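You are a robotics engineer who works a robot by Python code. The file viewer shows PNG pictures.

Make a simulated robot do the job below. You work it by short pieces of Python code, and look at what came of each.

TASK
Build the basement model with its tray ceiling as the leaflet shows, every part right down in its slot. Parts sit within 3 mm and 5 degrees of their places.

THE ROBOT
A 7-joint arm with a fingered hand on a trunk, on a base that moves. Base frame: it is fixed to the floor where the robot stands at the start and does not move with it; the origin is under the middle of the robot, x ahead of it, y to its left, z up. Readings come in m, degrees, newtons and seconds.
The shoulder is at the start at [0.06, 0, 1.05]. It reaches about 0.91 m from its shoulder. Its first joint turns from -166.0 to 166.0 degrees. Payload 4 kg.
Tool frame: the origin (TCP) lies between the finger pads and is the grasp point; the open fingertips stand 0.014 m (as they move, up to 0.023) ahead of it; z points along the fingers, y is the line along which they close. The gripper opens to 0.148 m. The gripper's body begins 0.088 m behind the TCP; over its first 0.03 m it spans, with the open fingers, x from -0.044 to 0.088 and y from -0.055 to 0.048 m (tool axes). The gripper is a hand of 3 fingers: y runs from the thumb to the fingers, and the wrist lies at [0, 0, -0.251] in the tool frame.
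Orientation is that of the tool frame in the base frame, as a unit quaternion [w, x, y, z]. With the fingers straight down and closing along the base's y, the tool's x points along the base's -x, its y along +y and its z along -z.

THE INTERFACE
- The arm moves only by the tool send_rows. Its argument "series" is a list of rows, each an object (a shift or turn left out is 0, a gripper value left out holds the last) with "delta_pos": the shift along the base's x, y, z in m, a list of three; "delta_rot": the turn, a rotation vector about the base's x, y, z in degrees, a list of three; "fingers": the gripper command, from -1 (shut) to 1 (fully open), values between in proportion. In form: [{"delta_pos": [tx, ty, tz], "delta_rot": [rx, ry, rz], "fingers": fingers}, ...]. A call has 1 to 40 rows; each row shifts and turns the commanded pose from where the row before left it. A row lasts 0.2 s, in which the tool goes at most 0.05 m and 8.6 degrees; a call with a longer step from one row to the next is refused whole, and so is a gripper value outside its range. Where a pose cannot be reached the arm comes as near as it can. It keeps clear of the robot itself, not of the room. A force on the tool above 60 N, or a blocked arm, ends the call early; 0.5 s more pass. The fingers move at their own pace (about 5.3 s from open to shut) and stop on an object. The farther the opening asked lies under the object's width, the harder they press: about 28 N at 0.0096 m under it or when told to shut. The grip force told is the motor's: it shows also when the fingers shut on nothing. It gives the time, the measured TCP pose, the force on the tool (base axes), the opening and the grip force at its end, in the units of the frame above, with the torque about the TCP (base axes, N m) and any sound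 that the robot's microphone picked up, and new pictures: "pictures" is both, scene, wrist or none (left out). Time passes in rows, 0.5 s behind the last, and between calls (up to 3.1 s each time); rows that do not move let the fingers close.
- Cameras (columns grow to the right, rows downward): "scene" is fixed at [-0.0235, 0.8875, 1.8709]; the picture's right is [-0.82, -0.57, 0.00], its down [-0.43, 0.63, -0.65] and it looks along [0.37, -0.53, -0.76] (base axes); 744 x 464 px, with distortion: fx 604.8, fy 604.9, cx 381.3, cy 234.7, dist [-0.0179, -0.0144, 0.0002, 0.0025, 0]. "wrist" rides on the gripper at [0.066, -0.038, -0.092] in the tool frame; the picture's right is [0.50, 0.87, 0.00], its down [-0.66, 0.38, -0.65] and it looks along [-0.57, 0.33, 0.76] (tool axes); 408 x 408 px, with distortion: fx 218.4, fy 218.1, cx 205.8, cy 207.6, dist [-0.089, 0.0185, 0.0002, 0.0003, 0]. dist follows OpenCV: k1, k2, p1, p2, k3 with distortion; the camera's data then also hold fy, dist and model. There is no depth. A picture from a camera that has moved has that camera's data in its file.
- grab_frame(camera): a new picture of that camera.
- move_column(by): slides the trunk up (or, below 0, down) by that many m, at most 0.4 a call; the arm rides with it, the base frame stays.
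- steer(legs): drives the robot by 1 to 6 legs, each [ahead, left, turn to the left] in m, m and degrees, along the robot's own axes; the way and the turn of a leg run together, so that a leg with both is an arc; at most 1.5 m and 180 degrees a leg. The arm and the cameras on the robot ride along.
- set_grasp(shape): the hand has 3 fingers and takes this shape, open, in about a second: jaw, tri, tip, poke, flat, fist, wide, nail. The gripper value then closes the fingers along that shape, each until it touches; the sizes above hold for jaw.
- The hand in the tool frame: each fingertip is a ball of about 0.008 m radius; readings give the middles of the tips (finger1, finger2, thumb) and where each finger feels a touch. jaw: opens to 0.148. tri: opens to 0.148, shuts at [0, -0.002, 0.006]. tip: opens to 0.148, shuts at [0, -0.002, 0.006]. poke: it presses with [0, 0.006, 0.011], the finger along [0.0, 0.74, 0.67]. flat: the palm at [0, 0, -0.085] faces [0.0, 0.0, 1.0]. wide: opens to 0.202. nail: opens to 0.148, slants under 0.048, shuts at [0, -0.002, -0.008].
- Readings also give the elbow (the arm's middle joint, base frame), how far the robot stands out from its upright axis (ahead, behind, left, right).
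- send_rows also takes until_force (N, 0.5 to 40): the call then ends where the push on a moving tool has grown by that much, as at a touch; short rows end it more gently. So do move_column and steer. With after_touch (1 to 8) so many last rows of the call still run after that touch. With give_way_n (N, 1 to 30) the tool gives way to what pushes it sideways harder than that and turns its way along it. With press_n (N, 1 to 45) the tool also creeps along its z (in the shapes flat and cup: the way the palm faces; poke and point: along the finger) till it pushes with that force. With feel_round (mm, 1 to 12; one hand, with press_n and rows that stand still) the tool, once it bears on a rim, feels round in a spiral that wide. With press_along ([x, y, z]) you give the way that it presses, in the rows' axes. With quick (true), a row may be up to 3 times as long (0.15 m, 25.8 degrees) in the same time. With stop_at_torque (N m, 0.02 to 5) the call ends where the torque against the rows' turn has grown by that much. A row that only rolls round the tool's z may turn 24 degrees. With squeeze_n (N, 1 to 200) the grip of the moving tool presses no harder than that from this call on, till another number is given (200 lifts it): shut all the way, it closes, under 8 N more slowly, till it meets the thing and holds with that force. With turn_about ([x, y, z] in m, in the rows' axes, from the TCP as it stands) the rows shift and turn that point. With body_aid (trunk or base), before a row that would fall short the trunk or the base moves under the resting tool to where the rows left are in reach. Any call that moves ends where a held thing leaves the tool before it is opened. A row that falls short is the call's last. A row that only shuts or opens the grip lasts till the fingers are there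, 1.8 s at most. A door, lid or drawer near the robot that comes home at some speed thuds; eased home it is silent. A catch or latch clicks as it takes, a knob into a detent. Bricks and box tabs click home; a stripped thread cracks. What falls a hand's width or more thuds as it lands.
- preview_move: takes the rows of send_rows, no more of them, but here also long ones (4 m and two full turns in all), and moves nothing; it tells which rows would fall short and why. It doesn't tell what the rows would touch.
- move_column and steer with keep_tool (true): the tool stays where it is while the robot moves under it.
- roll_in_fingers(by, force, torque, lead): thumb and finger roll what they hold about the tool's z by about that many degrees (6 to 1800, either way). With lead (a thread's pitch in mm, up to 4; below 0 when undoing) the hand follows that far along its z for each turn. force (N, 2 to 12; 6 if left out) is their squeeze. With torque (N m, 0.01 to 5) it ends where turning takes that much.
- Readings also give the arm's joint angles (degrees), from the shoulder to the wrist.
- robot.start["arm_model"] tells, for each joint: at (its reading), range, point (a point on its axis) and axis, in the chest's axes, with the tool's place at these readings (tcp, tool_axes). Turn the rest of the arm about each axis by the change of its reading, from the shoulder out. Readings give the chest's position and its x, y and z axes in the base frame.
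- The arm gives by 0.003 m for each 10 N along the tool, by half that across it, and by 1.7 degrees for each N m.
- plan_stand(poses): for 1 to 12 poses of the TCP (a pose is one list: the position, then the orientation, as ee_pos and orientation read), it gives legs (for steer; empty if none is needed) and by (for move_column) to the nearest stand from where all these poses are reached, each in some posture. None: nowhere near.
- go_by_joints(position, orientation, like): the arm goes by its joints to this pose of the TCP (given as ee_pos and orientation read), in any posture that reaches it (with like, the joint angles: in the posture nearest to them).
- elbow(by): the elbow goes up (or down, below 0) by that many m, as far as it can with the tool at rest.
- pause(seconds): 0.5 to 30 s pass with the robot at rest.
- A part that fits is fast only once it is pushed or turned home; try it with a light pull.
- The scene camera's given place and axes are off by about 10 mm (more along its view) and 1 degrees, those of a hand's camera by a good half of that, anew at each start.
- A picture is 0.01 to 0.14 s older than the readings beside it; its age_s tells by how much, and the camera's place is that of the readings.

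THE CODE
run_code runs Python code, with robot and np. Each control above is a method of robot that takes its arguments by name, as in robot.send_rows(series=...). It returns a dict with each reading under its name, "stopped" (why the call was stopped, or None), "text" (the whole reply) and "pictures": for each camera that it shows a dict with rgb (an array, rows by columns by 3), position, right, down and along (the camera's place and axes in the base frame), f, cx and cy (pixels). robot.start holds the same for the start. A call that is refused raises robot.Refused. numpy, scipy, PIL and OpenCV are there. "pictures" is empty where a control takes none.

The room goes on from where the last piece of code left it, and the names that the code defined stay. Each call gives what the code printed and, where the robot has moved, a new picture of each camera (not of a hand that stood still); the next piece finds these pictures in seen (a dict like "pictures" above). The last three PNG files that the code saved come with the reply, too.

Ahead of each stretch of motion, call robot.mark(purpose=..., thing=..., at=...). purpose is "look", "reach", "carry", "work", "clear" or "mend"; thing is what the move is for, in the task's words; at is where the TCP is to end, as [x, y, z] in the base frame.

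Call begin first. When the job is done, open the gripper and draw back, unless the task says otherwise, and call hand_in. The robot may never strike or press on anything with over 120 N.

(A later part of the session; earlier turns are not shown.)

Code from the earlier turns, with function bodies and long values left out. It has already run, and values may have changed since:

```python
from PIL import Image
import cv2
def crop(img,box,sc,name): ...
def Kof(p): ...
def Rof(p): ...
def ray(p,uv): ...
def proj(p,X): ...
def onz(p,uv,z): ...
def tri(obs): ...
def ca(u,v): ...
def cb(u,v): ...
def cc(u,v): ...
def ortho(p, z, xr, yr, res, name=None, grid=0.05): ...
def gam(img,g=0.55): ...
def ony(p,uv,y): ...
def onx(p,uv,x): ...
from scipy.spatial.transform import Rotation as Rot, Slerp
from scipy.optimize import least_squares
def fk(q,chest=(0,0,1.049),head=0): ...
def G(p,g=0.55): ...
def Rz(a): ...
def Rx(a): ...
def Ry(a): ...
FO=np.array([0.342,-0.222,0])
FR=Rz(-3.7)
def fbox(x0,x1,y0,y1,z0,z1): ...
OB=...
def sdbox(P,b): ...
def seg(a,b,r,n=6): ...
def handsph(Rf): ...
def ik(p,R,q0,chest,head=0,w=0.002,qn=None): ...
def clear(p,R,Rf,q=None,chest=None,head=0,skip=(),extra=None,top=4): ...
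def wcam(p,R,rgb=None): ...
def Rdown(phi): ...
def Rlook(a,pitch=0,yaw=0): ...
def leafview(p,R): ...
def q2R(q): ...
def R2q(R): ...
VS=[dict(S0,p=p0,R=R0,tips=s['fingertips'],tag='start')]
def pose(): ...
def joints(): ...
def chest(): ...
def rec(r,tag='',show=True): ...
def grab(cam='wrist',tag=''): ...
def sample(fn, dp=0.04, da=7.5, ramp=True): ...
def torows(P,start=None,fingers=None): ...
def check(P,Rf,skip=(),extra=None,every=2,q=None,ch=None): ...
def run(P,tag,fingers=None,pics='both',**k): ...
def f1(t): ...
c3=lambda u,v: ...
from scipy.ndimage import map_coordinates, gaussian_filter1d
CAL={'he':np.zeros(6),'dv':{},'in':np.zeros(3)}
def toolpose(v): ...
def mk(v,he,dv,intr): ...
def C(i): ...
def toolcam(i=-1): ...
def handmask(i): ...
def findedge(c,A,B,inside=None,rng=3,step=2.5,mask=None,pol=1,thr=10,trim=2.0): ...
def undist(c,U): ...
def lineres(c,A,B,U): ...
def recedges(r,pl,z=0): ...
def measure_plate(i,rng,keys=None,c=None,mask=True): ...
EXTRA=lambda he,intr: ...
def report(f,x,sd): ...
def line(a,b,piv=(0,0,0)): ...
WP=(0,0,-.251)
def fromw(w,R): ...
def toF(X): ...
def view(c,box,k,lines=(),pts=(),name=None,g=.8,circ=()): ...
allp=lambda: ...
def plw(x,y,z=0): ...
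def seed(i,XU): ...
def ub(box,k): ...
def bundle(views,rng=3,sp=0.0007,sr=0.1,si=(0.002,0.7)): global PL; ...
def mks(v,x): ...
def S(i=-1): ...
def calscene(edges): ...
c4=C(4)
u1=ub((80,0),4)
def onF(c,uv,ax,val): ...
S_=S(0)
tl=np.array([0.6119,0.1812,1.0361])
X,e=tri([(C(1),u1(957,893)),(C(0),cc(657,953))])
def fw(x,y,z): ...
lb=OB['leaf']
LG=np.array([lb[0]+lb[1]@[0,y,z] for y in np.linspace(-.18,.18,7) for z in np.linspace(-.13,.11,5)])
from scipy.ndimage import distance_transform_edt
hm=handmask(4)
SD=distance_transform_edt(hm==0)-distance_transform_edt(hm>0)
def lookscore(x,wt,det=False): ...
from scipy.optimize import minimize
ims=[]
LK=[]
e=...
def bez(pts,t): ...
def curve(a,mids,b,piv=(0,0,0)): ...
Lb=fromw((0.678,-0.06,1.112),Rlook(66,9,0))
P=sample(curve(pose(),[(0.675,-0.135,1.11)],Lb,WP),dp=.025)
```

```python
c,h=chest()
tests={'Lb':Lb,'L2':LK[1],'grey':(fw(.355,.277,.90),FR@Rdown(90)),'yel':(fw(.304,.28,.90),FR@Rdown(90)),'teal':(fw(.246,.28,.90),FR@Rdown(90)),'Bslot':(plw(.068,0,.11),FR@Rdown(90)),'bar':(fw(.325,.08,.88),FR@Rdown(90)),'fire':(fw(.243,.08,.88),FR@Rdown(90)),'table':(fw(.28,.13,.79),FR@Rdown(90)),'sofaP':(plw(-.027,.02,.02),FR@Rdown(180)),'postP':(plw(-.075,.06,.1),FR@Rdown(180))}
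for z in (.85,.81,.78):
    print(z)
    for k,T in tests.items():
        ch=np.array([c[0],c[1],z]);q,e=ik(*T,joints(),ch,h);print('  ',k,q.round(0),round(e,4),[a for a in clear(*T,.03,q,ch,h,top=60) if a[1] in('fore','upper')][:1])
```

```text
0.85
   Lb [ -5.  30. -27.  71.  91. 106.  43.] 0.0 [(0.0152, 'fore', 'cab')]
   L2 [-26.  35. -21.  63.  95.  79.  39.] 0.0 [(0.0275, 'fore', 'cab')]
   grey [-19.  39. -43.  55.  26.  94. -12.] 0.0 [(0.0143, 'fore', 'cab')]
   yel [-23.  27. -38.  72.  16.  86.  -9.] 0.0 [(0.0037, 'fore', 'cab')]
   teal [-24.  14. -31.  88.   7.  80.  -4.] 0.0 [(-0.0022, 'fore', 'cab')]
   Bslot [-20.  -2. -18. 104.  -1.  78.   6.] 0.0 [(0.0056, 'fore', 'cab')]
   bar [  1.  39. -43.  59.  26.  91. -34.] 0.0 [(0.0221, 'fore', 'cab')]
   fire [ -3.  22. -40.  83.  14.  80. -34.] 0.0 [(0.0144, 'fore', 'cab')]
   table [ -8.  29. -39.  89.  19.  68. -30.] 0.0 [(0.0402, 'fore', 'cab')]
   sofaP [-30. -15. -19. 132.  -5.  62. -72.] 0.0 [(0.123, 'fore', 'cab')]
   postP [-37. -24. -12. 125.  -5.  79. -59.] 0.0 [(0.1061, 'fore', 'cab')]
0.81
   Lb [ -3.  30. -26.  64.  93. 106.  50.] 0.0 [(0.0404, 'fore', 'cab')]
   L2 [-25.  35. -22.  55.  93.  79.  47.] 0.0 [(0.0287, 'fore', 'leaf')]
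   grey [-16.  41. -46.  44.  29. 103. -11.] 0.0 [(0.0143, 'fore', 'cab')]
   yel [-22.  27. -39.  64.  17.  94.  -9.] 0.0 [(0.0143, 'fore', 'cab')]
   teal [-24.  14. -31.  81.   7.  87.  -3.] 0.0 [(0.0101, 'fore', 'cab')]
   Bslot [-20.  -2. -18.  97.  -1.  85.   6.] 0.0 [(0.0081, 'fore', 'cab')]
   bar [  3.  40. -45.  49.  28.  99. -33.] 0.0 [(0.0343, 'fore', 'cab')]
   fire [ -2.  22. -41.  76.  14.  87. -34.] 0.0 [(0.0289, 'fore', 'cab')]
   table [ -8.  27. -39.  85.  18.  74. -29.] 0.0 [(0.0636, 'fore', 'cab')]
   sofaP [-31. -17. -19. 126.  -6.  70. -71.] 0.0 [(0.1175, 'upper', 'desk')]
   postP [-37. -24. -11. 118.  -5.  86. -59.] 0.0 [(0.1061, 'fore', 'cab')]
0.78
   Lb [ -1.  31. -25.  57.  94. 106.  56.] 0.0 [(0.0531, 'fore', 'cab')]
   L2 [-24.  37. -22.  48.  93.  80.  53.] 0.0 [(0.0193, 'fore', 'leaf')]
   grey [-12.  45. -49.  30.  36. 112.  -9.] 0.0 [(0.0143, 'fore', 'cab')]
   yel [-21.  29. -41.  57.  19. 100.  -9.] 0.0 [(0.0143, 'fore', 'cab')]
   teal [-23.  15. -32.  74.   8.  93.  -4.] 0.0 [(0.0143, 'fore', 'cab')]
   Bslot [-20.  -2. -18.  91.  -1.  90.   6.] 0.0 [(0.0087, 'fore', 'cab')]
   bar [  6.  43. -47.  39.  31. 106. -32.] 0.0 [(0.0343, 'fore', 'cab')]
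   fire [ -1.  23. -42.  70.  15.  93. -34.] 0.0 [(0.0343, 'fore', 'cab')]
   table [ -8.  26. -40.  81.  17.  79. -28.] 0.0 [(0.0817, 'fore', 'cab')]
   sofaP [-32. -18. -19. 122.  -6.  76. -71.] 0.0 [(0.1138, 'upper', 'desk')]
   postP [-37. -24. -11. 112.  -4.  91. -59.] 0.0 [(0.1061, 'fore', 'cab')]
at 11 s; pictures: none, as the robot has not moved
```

```python
Lb=fromw((0.678,-0.06,1.118),Rlook(66,8,0))
robot.mark(purpose='look',thing='leaflet',at=Lb[0].tolist())
r=rec(robot.move_column(by=-0.045,keep_tool=True),'col2');print(r['chest position'])
P=sample(curve(pose(),[(0.685,-0.15,1.122)],Lb,WP),dp=.02);q=check(P,.082,every=1)
r=run(P,'Lb');print(r['chest position'])
def leafrect(c,name=None,res=0.0004,img=None):
    b=OB['leaf'];ys=np.arange(-.21,.21,res);zs=np.arange(.16,-.16,-res);Y,Z=np.meshgrid(ys,zs)
    X=b[0]+np.c_[np.full(Y.size,.001),Y.ravel(),Z.ravel()]@b[1].T
    U=fproj(c,X).reshape(*Y.shape,2).astype('f4');im=cv2.remap((c['rgb'] if img is None else img).astype('f4'),U[...,0],U[...,1],cv2.INTER_CUBIC)
    im=np.clip(im/np.percentile(im[100:-100,100:-100],93)*230,0,255).astype('u1')
    if name:Image.fromarray(im).save(name)
    return im
def fproj(p,P):
    Xc=(P-p['position'])@Rof(p);x=Xc[:,0]/Xc[:,2];y=Xc[:,1]/Xc[:,2];r2=x*x+y*y;k1,k2,p1,p2,k3=p['dist'];g=1+k1*r2+k2*r2*r2
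    u=p['f']*(x*g+2*p1*x*y+p2*(r2+2*x*x))+p['cx'];v=p['fy']*(y*g+p1*(r2+2*y*y)+2*p2*x*y)+p['cy'];u[Xc[:,2]<=.005]=-10
    return np.c_[u,v]
leafrect(C(-1),'a.png');
```

```text
| col2 W4 S4 time: 12.2; ee_pos: [0.5748, 0.1167, 1.0462]; orientation: [-0.582, 0.774, 0.181, 0.175]; ft_force: [0.4, 0.1, 0.1]; ft_torque: [-0.01, 0.03, -0.05]; width: 0.1479; grip_force: 0.1; fingertips: [[0.0714, 0.0401, 0.0059], [-0.0708, 0.0411, 0.0066], [0.0006, -0.0819, 0.0064]]; joint angles: [-5.9, 13.1, -36.6, 88.1, 77.0, 113.7, 43.5]
[0.1119, 0.05, 0.8031]
0 [0.581 0.116 1.047] [ -5.  14. -36.  87.  78. 114.  44.] 0.0 [(0.0415, 'fore', 'cab'), (0.0449, 'cam', 'cab'), (0.0475, 'wrist', 'cab')]
1 [0.593 0.114 1.05 ] [ -4.  17. -36.  84.  80. 115.  44.] 0.0 [(0.04, 'fore', 'cab'), (0.0426, 'cam', 'cab'), (0.0465, 'wrist', 'cab')]
2 [0.612 0.113 1.054] [ -1.  20. -33.  79.  82. 115.  46.] 0.0 [(0.0391, 'cam', 'cab'), (0.0394, 'fore', 'cab'), (0.0451, 'wrist', 'cab')]
3 [0.631 0.113 1.058] [  1.  23. -31.  74.  85. 115.  48.] 0.0 [(0.0354, 'cam', 'cab'), (0.0405, 'fore', 'cab'), (0.0438, 'wrist', 'cab')]
4 [0.649 0.116 1.063] [  2.  26. -30.  69.  88. 115.  50.] 0.0 [(0.0315, 'cam', 'cab'), (0.0426, 'wrist', 'cab'), (0.0433, 'fore', 'cab')]
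5 [0.666 0.123 1.068] [  3.  29. -29.  64.  91. 114.  52.] 0.0 [(0.0275, 'cam', 'cab'), (0.0416, 'wrist', 'cab'), (0.0427, 'fing', 'back')]
6 [0.681 0.135 1.072] [  3.  31. -27.  61.  93. 112.  53.] 0.0 [(0.0235, 'cam', 'cab'), (0.0292, 'fing', 'back'), (0.0393, 'fing', 'leaf')]
7 [0.69  0.151 1.077] [  2.  32. -27.  59.  94. 110.  54.] 0.0 [(0.0201, 'cam', 'cab'), (0.021, 'fing', 'back'), (0.0265, 'fing', 'leaf')]
8 [0.694 0.169 1.08 ] [ -0.  32. -26.  59.  95. 108.  54.] 0.0 [(0.0174, 'cam', 'cab'), (0.0175, 'fing', 'leaf'), (0.0183, 'fing', 'back')]
9 [0.694 0.182 1.082] [ -2.  31. -26.  60.  95. 107.  53.] 0.0 [(0.0161, 'cam', 'cab'), (0.0166, 'fing', 'leaf'), (0.0188, 'fing', 'back')]
10 [0.694 0.188 1.083] [ -2.  31. -26.  61.  95. 106.  53.] 0.0 [(0.0155, 'cam', 'cab'), (0.0166, 'fing', 'leaf'), (0.0196, 'fing', 'back')]
| Lb W5 S5 time: 14.9; ee_pos: [0.6944, 0.1859, 1.0831]; orientation: [-0.617, 0.726, 0.206, 0.224]; ft_force: [0.0, 1.2, 0.5]; ft_torque: [0.01, 0.01, 0.02]; width: 0.1479; grip_force: 0.1; fingertips: [[0.0714, 0.0401, 0.0059], [-0.0708, 0.0411, 0.0066], [0.0006, -0.0819, 0.0064]]; joint angles: [4.9, 28.9, -12.7, 61.8, 87.9, 102.0, 52.4]; joints allow a turn about the tool's z of: [120.0, -220.0]
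[0.1125, 0.049, 0.8048]
at 15 s; pictures: scene, wrist, a.png
```

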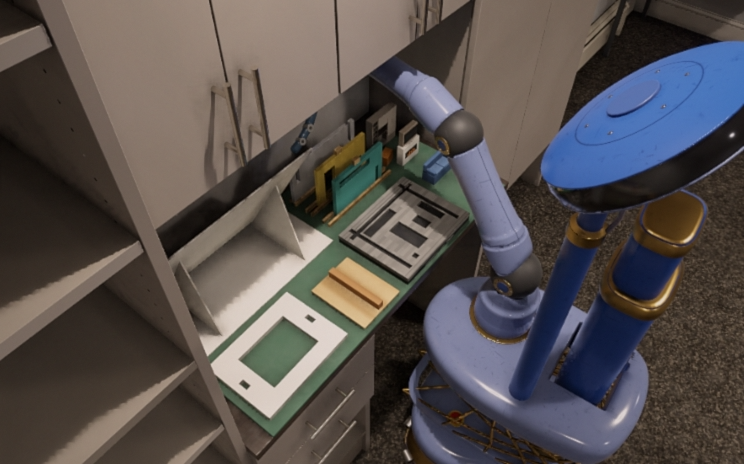

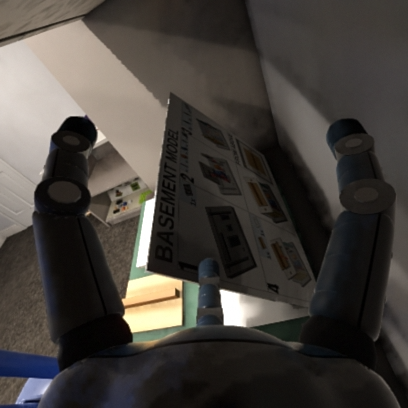

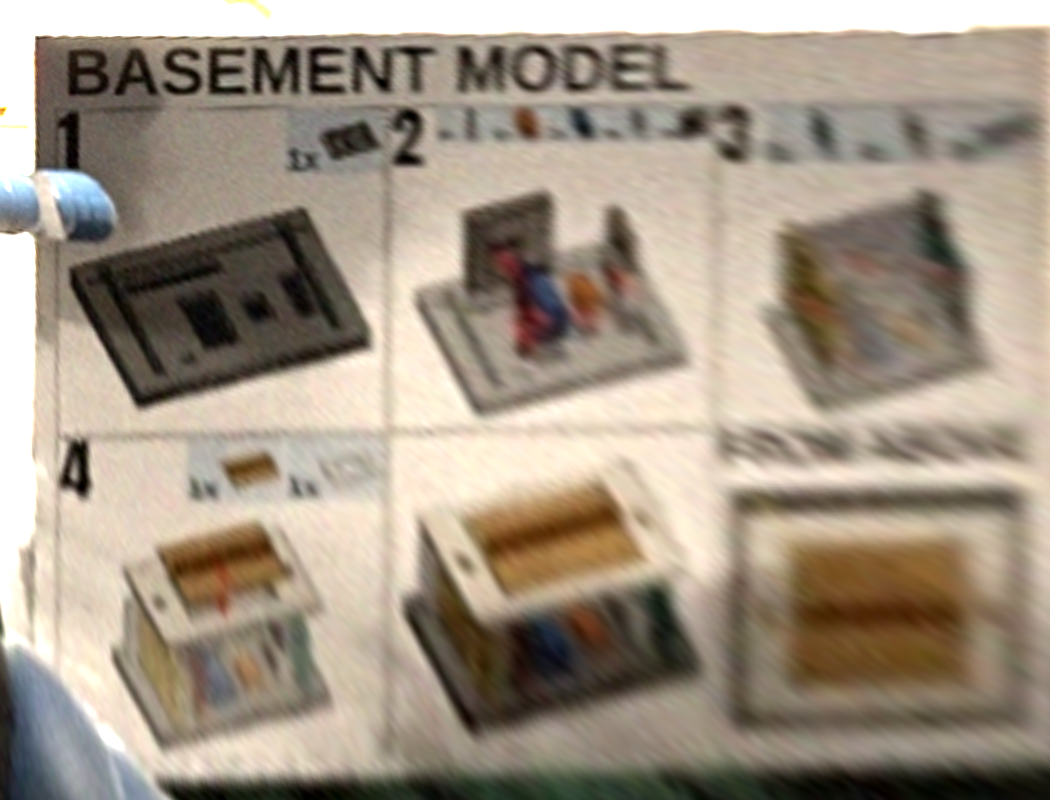

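```python
def stack(cam='wrist',n=8):
    fr=[robot.grab_frame(camera=cam)['pictures'][cam]['rgb'].astype('f4') for _ in range(n)]
    return np.mean(fr,0),np.std(fr,0).mean()
LS,sd=stack(n=24);print(sd)
im=leafrect(C(5),None,res=0.0002,img=LS)
Image.fromarray(im[180:880,740:2100]).save('a.png');Image.fromarray(im[850:1560,100:1450]).save('b.png')
crop(np.clip(LS*3,0,255).astype('u1'),(140,85,320,310),5.5,'c.png')
```

```text
2.8673162
at 15 s; pictures: a.png, b.png, c.png
```

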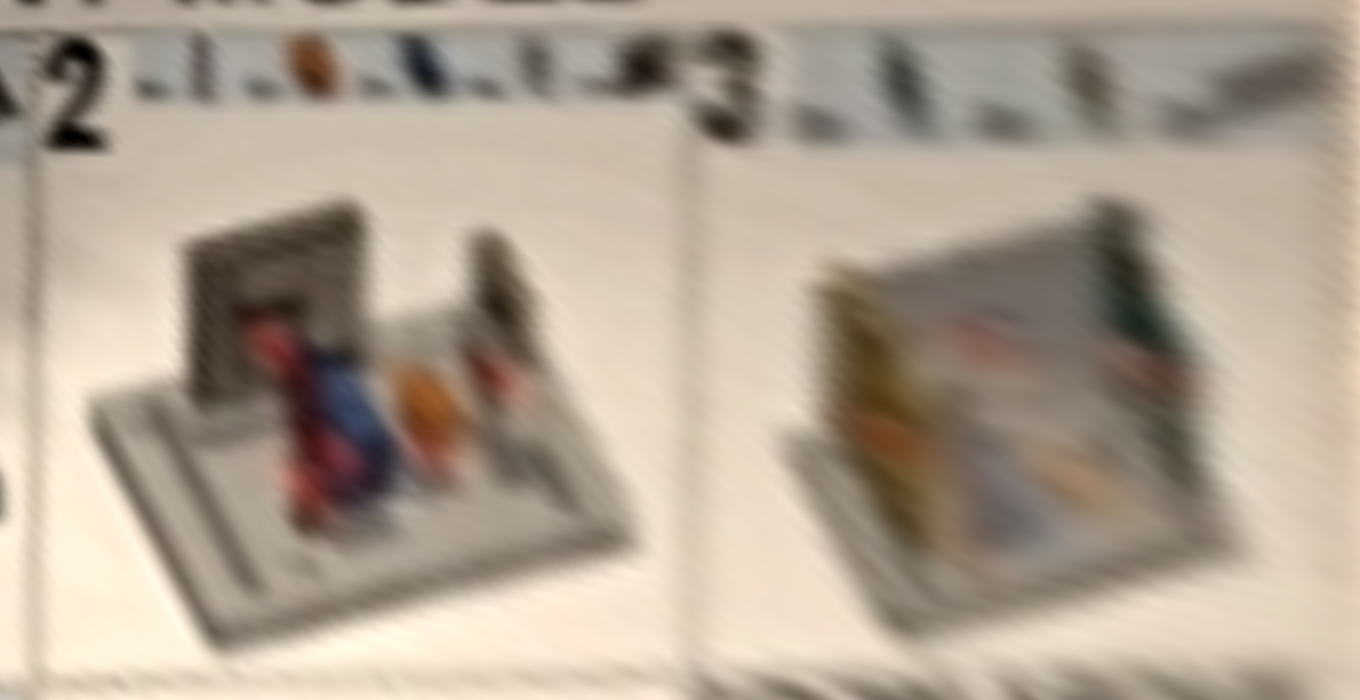

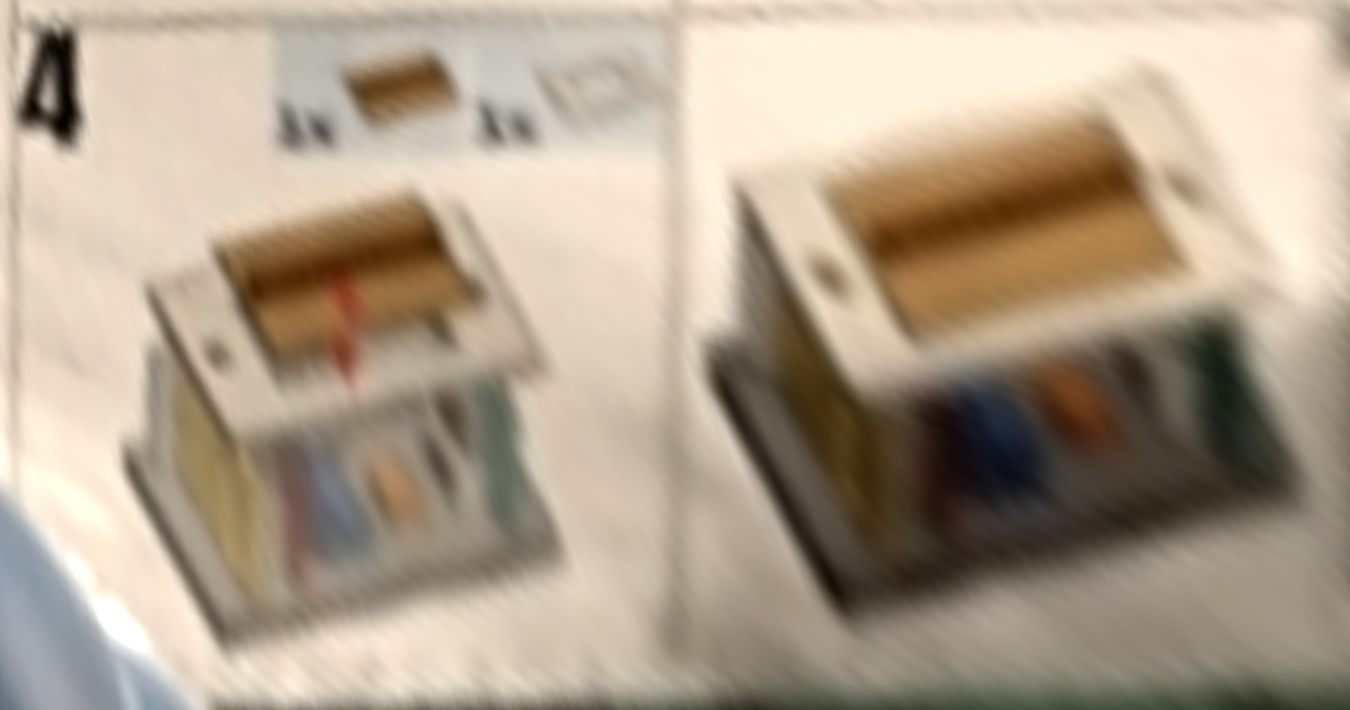

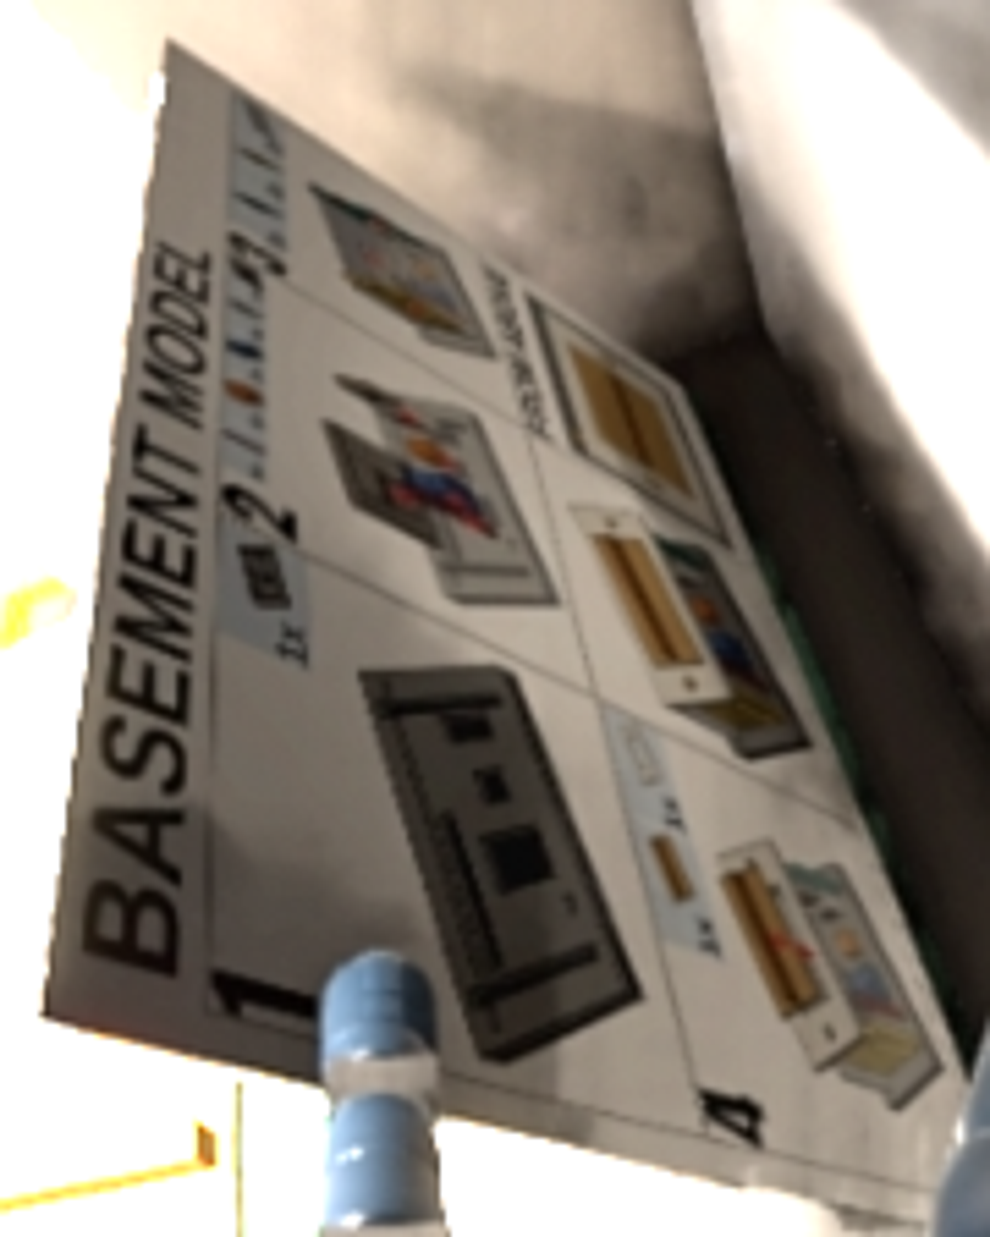

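```python
from scipy.ndimage import gaussian_filter
LS2=(LS*24+stack(n=30)[0]*30)/54
def rl(img,sg,n):
    e=img.copy()+1;o=img+1
    for _ in range(n): e=e*gaussian_filter(o/gaussian_filter(e,(sg,sg,0)),(sg,sg,0))
    return e-1
D=rl(LS2,0.75,25)
c5=C(5);cu=dict(c5);cu.update(f=c5['f']*4,fy=c5['fy']*4,cx=c5['cx']*4+1.5,cy=c5['cy']*4+1.5)
leafrect(cu,'a.png',res=0.00035,img=cv2.resize(D,None,fx=4,fy=4,interpolation=cv2.INTER_LANCZOS4))
VS[0]['rgb']=np.mean([VS[0]['rgb'],VS[1]['rgb']],0).astype('u1')
view(S(0),(355,95,495,195),9,name='b.png',g=.65);view(C(0),(112,132,222,282),8,name='c.png',g=.7);
```

```text
at 15 s; pictures: a.png, b.png, c.png
```

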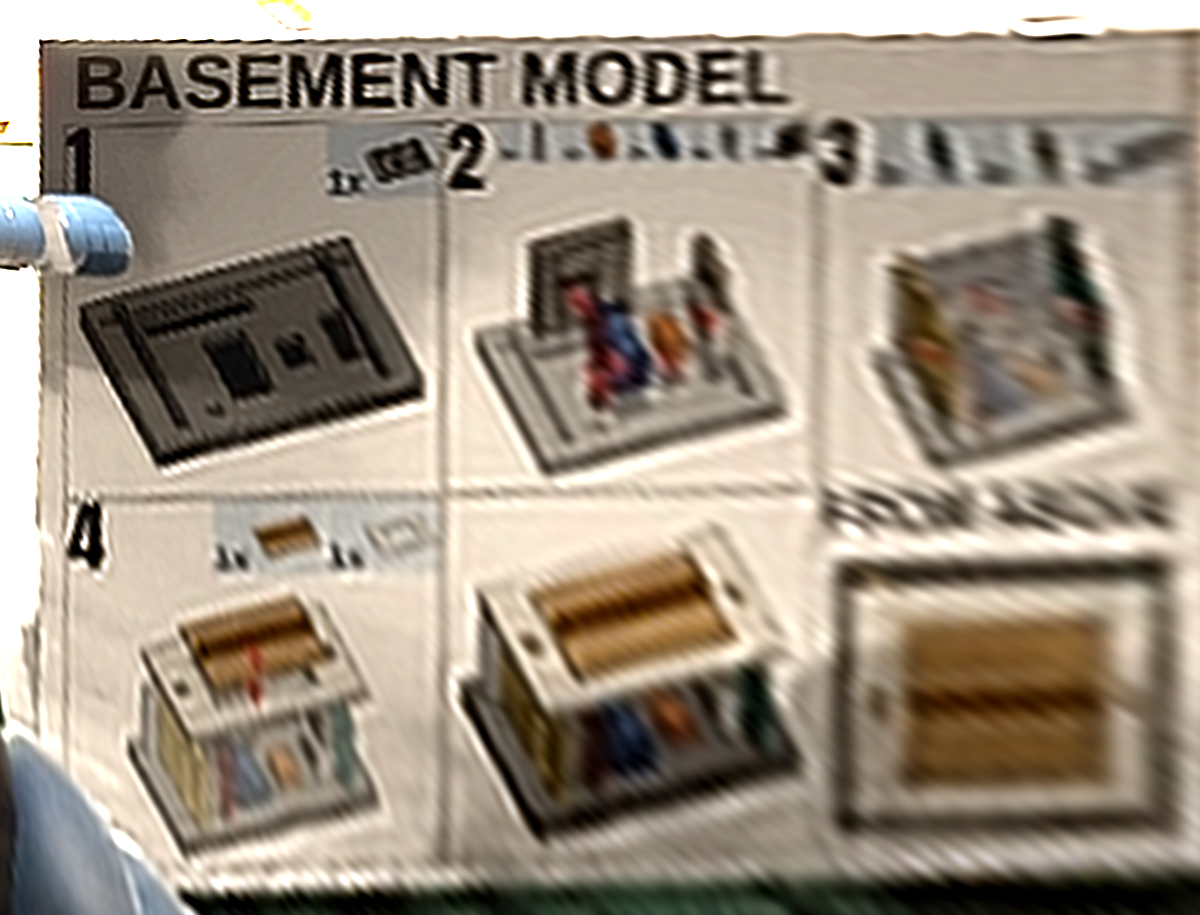

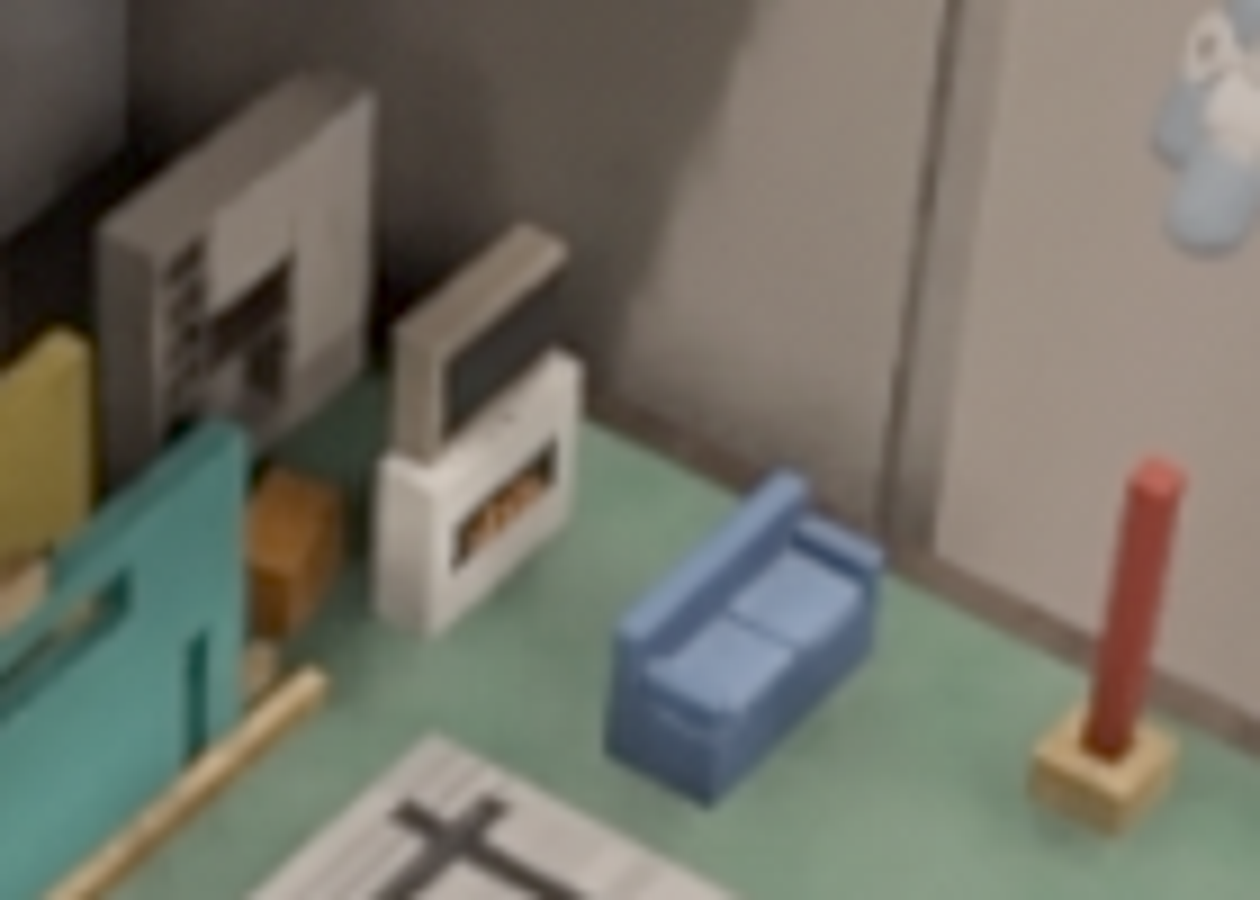

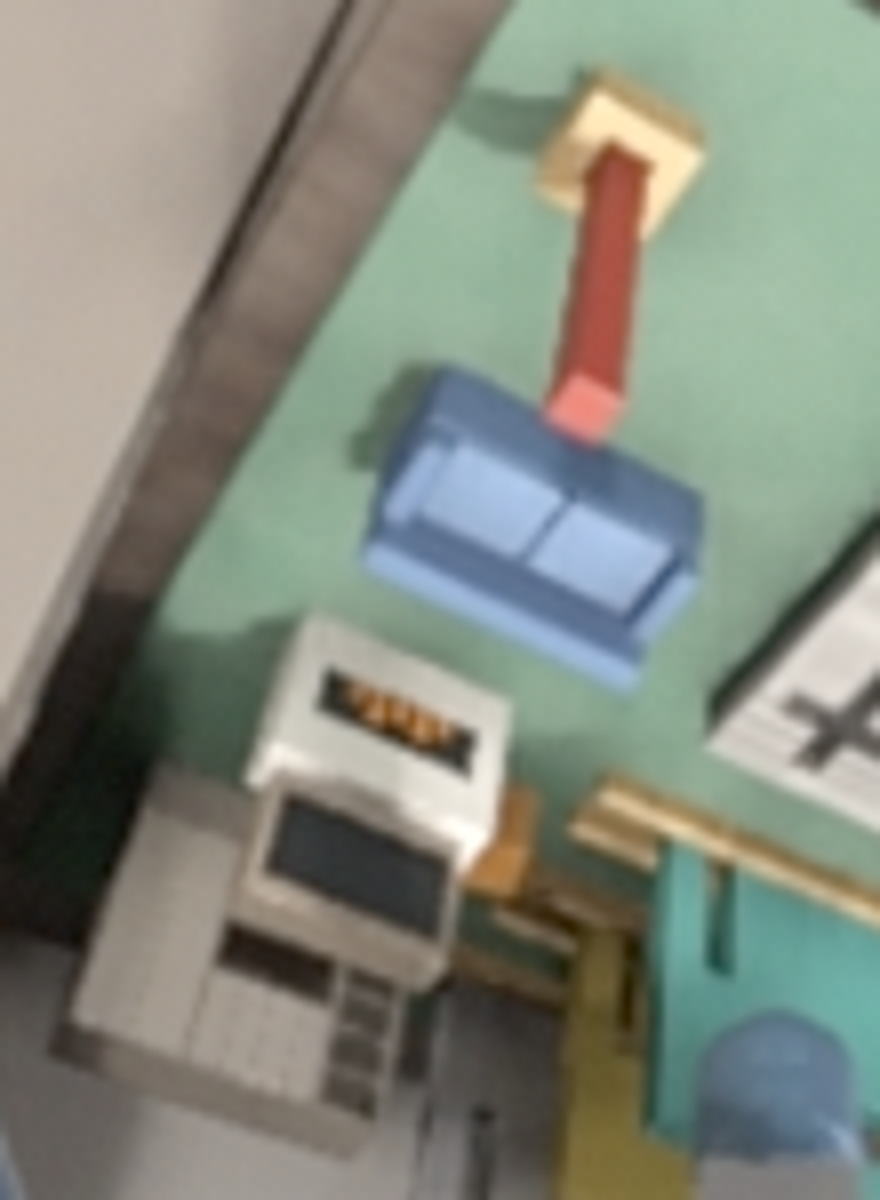

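```python
ZD=0.7745
us=ub((355,95),9);uw=ub((112,132),8);u2=ub((80,0),4);S_=S(0);c0=C(0);c1=C(1);c2=C(2);c3_=C(3)
def T(name,*obs):
    X,e=tri(obs);print(name,toF(X),np.round(np.array(e)*1e3,1));return X
T('sofa FR bottom',(S_,us(872,640)),(c0,uw(447,364)))
T('sofa FL bottom',(S_,us(710,808)),(c0,uw(703,497)),(c1,u1(385,915)),(c3_,c3(417,809)))
print('sofa BL bottom',toF(onz(S_,us(606,748),ZD)),toF(onz(c3_,c3(475,851),ZD)))
T('sofa top BR',(S_,us(783,466)),(c0,uw(360,566)),(c1,u1(345,1094)))
T('sofa top BL',(S_,us(616,628)),(c0,uw(632,694)),(c1,u1(456,985)),(c3_,c3(505,922)))
T('sofa arm FR',(S_,us(884,552)),(c0,uw(424,440)))
T('sofa seat mid front',(S_,us(797,648)),(c0,uw(570,497)),(c1,u1(345,992)))
T('fire FL bottom',(S_,us(430,638)),(c0,uw(512,700)),(c1,u1(481,1018)),(c3_,c3(556,917)))
T('fire FR bottom',(S_,us(574,515)),(c0,uw(310,613)),(c1,u1(407,1096)))
T('fire mantel FL',(S_,us(432,482)),(c0,uw(492,838)))
T('fire mantel FR',(S_,us(583,364)),(c0,uw(257,755)))
T('tv top FL',(S_,us(436,352)),(c0,uw(445,965)))
T('tv top FR',(S_,us(568,246)),(c0,uw(240,897)))
T('tv top BL',(S_,us(394,328)),(c0,uw(425,995)))
T('tv top BR',(S_,us(524,222)),(c0,uw(226,921)))
T('bar top FR',(S_,us(374,92)),(c0,uw(75,1022)))
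T('bar top FL',(S_,us(152,262)),(c0,uw(376,1122)))
T('bar top BL',(S_,us(98,230)),(c0,uw(355,1160)))
T('bar top BR',(S_,us(322,68)),(c0,uw(52,1052)))
T('bar bot FR',(S_,us(364,372)),(c0,uw(163,762)))
T('table FL top',(S_,us(290,578)),(c0,uw(530,862)),(c2,u2(756,1227)))
T('table FL bot',(S_,us(290,642)),(c0,uw(540,790)),(c2,u2(733,1203)))
print('table FR top',toF(onz(S_,us(345,492),.803)),toF(onz(S_,us(277,463),.803)))
T('post top',(S_,us(1157,476)),(c0,uw(585,410)),(c1,u1(217,1040)))
T('post base',(S_,us(1108,748)),(c0,uw(620,165)),(c1,u1(185,942)),(c2,u2(262,1192)))
a=view(c2,(230,280,310,340),12,g=.6);b=view(c1,(175,240,255,320),12,g=.6);Image.fromarray(a).save('a.png');Image.fromarray(b).save('b.png')
```

```text
sofa FR bottom [0.1256 0.0403 0.778 ] [1. 1.]
sofa FL bottom [0.126  0.1238 0.7745] [0.9 1.  1.2 0.5]
sofa BL bottom [0.1625 0.1216 0.7745] [0.1632 0.123  0.7745]
sofa top BR [0.1605 0.0414 0.8251] [1.6 0.7 2.3]
sofa top BL [0.1611 0.1245 0.8243] [0.6 0.4 1.2 1. ]
sofa arm FR [0.1263 0.0399 0.8118] [0.4 0.4]
sofa seat mid front [0.1262 0.0816 0.8044] [1.1 0.4 1. ]
fire FL bottom [0.2287 0.1168 0.7743] [0.6 0.8 0.9 0.5]
fire FR bottom [0.2278 0.0482 0.7762] [0.9 1.1 1.2]
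fire mantel FL [0.2297 0.1172 0.8323] [1.6 1.6]
fire mantel FR [0.2305 0.0459 0.8331] [2.3 2.3]
tv top FL [0.235  0.1123 0.8756] [0.2 0.2]
tv top FR [0.2337 0.0531 0.8787] [2.1 2.1]
tv top BL [0.2489 0.1132 0.8772] [0.1 0.1]
tv top BR [0.2479 0.0538 0.8786] [0.5 0.5]
bar top FR [0.3154 0.0349 0.8801] [0.1 0.1]
bar top FL [0.3203 0.1312 0.8747] [0.7 0.7]
bar top BL [0.3383 0.1332 0.8784] [0.7 0.7]
bar top BR [0.3348 0.0344 0.8794] [0.2 0.2]
bar bot FR [0.3159 0.0342 0.7757] [0.8 0.8]
table FL top [0.26   0.1446 0.7986] [1.3 4.6 5.1]
table FL bot [0.2586 0.1443 0.7758] [0.2 1.  0.9]
table FR top [0.2678 0.1075 0.803 ] [0.291  0.1098 0.803 ]
post top [0.0446 0.0473 0.8908] [0.7 0.3 0.7]
post base [0.044  0.0466 0.79  ] [0.2 0.9 0.6 0.8]
at 15 s; pictures: a.png, b.png
```

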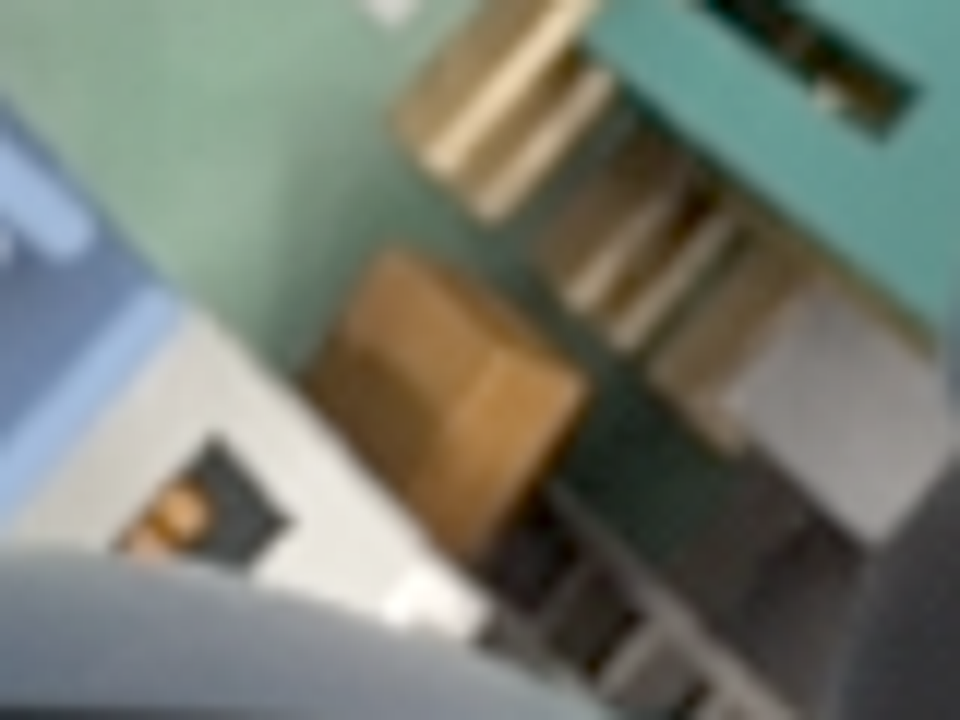

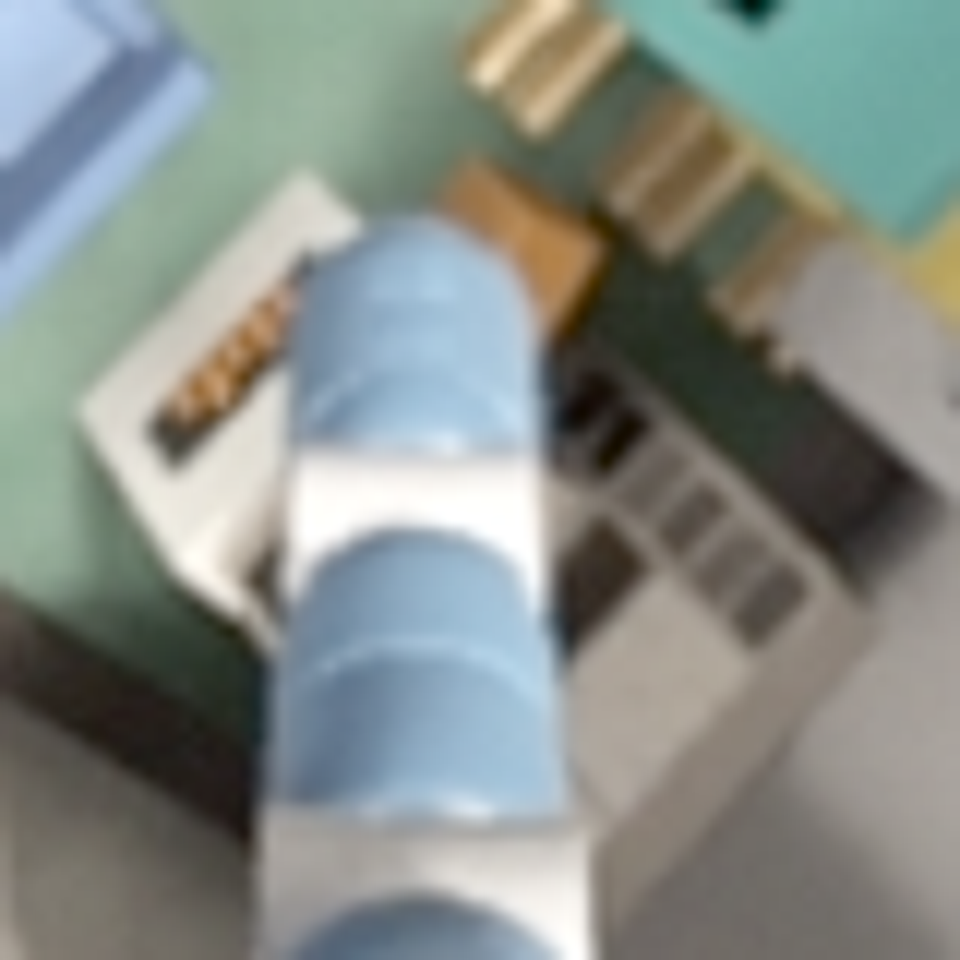

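```python
def bx(x0,x1,y0,y1,z0,z1): return np.array([[x0,y0,z0],[x1,y1,z1]],float)
SH={'sofa':lambda d:[bx(-d[0]/2,d[0]/2,-d[1]/2,d[1]/2,0,d[2]),bx(d[0]/2-d[3],d[0]/2,-d[1]/2,d[1]/2,d[2],d[4]),bx(-d[0]/2,d[0]/2-d[3],-d[1]/2,-d[1]/2+d[5],d[2],d[6]),bx(-d[0]/2,d[0]/2-d[3],d[1]/2-d[5],d[1]/2,d[2],d[6])],
'fire':lambda d:[bx(-d[0]/2,d[0]/2,-d[1]/2,d[1]/2,0,d[2]),bx(d[0]/2-d[3],d[0]/2,-d[4]/2,d[4]/2,d[2],d[5])]}
for k in('bar','table','post'): SH[k]=lambda d:[bx(-d[0]/2,d[0]/2,-d[1]/2,d[1]/2,0,d[2])]
DM={'sofa':np.array([.036,.082,.028,.009,.05,.008,.037]),'fire':np.array([.018,.068,.057,.014,.06,.103]),'bar':np.array([.02,.098,.104]),'table':np.array([.022,.038,.027]),'post':np.array([.01,.01,.116])}
PO={'sofa':(fw(.144,.082,ZD),FR),'fire':(fw(.238,.0825,ZD),FR),'bar':(fw(.327,.083,ZD),FR@Rz(-2)),'table':(fw(.274,.128,ZD),FR@Rz(12)),'post':(fw(.0443,.047,ZD),FR)}
def boxedges(b):
    E=[]
    for ax in range(3):
        i,j=[a for a in range(3) if a!=ax]
        for si in(0,1):
            for sj in(0,1):
                A=np.zeros(3);A[i]=b[si,i];A[j]=b[sj,j];B=A.copy();A[ax]=b[0,ax];B[ax]=b[1,ax];E.append((A,B,i,j))
    return E
def inside(Bs,X): return np.any([np.all((X>b[0])&(X<b[1]),-1) for b in Bs],0)
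def blocked(Bs,o,X):
    d=o-X;d=np.where(abs(d)<1e-12,1e-12,d);L=np.linalg.norm(d,axis=1);hit=np.zeros(len(X),bool)
    for b in Bs:
        t0=(b[0]+5e-5-X)/d;t1=(b[1]-5e-5-X)/d;a=np.minimum(t0,t1).max(1);e=np.maximum(t0,t1).min(1);hit|=(e>np.maximum(a,0))&(a<1)
    return hit
def visseg(name,c,T_=None,dm=None,others=True):
    T_=T_ or PO[name];Bs=SH[name](DM[name] if dm is None else dm);out=[];o=(c['position']-T_[0])@T_[1];n=0
    for b in Bs:
        for A,B,i,j in boxedges(b):
            ts=np.linspace(.01,.99,40);X=A+ts[:,None]*(B-A);ei=np.eye(3)[i]*2e-4;ej=np.eye(3)[j]*2e-4
            cnt=sum(inside(Bs,X+a*ei+b_*ej).astype(int) for a in(-1,1) for b_ in(-1,1))
            ok=((cnt==1)|(cnt==3))&~blocked(Bs,o,X)
            if others and ok.any():
                Xw=X@T_[1].T+T_[0]
                for k,Tk in PO.items():
                    if k!=name: ok&=~blocked([b_+[[-.001],[.001]] for b_ in SH[k](DM[k])] if k not in('plate',) else SH[k](DM[k]),(c['position']-Tk[0])@Tk[1],(Xw-Tk[0])@Tk[1])
            idx=np.flatnonzero(np.diff(np.r_[0,ok.astype(int),0]))
            for a,e in zip(idx[::2],idx[1::2]):
                if e-a>2: out.append((n,ts[a],ts[e-1]))
            n+=1
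    return out
def alledges(name,T_,dm):
    E=[e for b in SH[name](dm) for e in boxedges(b)];return np.array([e[0] for e in E])@T_[1].T+T_[0],np.array([e[1] for e in E])@T_[1].T+T_[0]
def wire(name,c,T_=None,others=True):
    T_=T_ or PO[name];A,B=alledges(name,T_,DM[name]);return [(A[n]+a*(B[n]-A[n]),A[n]+e*(B[n]-A[n])) for n,a,e in visseg(name,c,T_,None,others)]
def fitpart(name,cams,T_=None,sig=(5,5,.3,.02,.02,8),dsig=None,rngs=(3,2,1.5),others=True,thr=5,pts=()):
    T0=T_ or PO[name];dm0=DM[name].copy();x=np.zeros(6+len(dm0));sg=np.r_[sig,np.full(len(dm0),1e-3) if dsig is None else np.broadcast_to(dsig,dm0.shape)]
    def un(x): return (T0[0]+x[:3]*1e-3,Rot.from_rotvec(np.radians(x[3:6])).as_matrix()@T0[1]),dm0+x[6:]*1e-3
    for rng in rngs:
        Tc,dm=un(x);A,B=alledges(name,Tc,dm);M=[]
        for c,m in cams:
            U=[];I=[]
            for n,a,e in visseg(name,c,Tc,dm,others):
                u=findedge(c,A[n]+a*(B[n]-A[n]),A[n]+e*(B[n]-A[n]),None,rng,2.5,m,0,thr);U.append(u);I+=[n]*len(u)
            if I:M.append((c,np.vstack(U),np.array(I)))
        def f(x,raw=False):
            Tc,dm=un(x);A,B=alledges(name,Tc,dm);r=[lineres(c,A[I],B[I],U) for c,U,I in M]
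            if raw:return r
            r=np.concatenate(r)/.4;return np.r_[np.sign(r)*np.sqrt(np.log1p(r*r)),x/sg]
        r=least_squares(f,x,x_scale=sg);x=r.x
    sd=np.sqrt(np.diag(np.linalg.inv(r.jac.T@r.jac)));Tc,dm=un(x)
    print(name,'d',x[:6].round(2),'sd',sd[:6].round(2),'n',[(len(a),np.median(abs(a)).round(2)) for a in f(x,True)],'dims',(dm*1e3).round(1) if dsig is not None else '')
    return Tc,dm
def eul(R): return Rot.from_matrix(R).as_euler('xyz',degrees=True).round(2)
CM=lambda i:(C(i),handmask(i))
cams=[CM(0),CM(1),CM(2),CM(3),(S(0),None)]
for k in PO:
    PO[k],DM[k]=fitpart(k,cams,dsig=.7);print('   ',toF(PO[k][0]),eul(FR.T@PO[k][1]))
allw=lambda c:sum([wire(k,c) for k in PO],[])
view(S(0),(355,95,495,195),9,allw(S(0)),name='b.png',g=.65);view(C(0),(112,132,222,282),7,allw(C(0)),name='c.png',g=.7)
ims=[]
for i in (2,3):
    v=S(i);w=v['p']-v['R'][:,2]*.251;u=proj(v,w)[0].astype(int);ims.append(view(v,(u[0]-60,u[1]-40,u[0]+70,u[1]+130),4.5,circ=[(w,.04)]+[(v['p']+v['R']@a[:3],a[3]) for a in handsph(.082)['cam']]))
Image.fromarray(np.hstack(ims)).save('a.png')
for uv in [(20,37),(80,14),(103,1)]: print(toF(onF(c5,uv,1,.872)))
```

```text
sofa d [-0.2   0.89 -0.33  0.    0.    0.29] sd [0.17 0.16 0.23 0.02 0.02 0.16] n [(81, np.float64(0.12)), (87, np.float64(0.16)), (42, np.float64(0.31)), (72, np.float64(0.17)), (60, np.float64(0.1))] dims [36.5 83.  30.2  9.4 49.4  7.8 37.6]
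    [0.1437 0.0829 0.7742] [0.   0.   0.29]
fire d [ 0.58  0.41 -0.21 -0.    0.    0.06] sd [0.23 0.17 0.24 0.02 0.02 0.46] n [(66, np.float64(0.16)), (11, np.float64(0.14)), (11, np.float64(0.55)), (6, np.float64(0.6)), (56, np.float64(0.19))] dims [ 19.4  69.4  57.9  13.7  59.4 102.8]
    [0.2385 0.0829 0.7743] [-0.    0.    0.06]
bar d [ 1.35  0.33  0.03  0.   -0.    2.21] sd [0.29 0.19 0.27 0.02 0.02 0.35] n [(67, np.float64(0.3)), (40, np.float64(0.34)), (61, np.float64(0.24))] dims [ 22.3  99.8 104. ]
    [0.3283 0.0834 0.7745] [ 0.   -0.    0.21]
table d [ 0.92  0.43 -0.15 -0.   -0.   -0.48] sd [0.49 0.41 0.27 0.02 0.02 1.2 ] n [(6, np.float64(0.14)), (6, np.float64(0.32)), (21, np.float64(0.34)), (15, np.float64(0.28))] dims [22.8 38.2 26.9]
    [0.2749 0.1285 0.7743] [-0.   -0.   11.52]
post d [ 0.9  -0.12  0.09 -0.   -0.   -0.37] sd [0.13 0.11 0.27 0.02 0.02 0.73] n [(36, np.float64(0.17)), (30, np.float64(0.13)), (22, np.float64(0.16)), (27, np.float64(0.1)), (27, np.float64(0.39))] dims [ 10.6  11.3 116.1]
    [0.0452 0.0469 0.7746] [-0.   -0.   -0.37]
[0.0211 0.872  1.2528]
[0.1548 0.872  1.2261]
[0.2065 0.872  1.2218]
at 15 s; pictures: b.png, c.png, a.png
```

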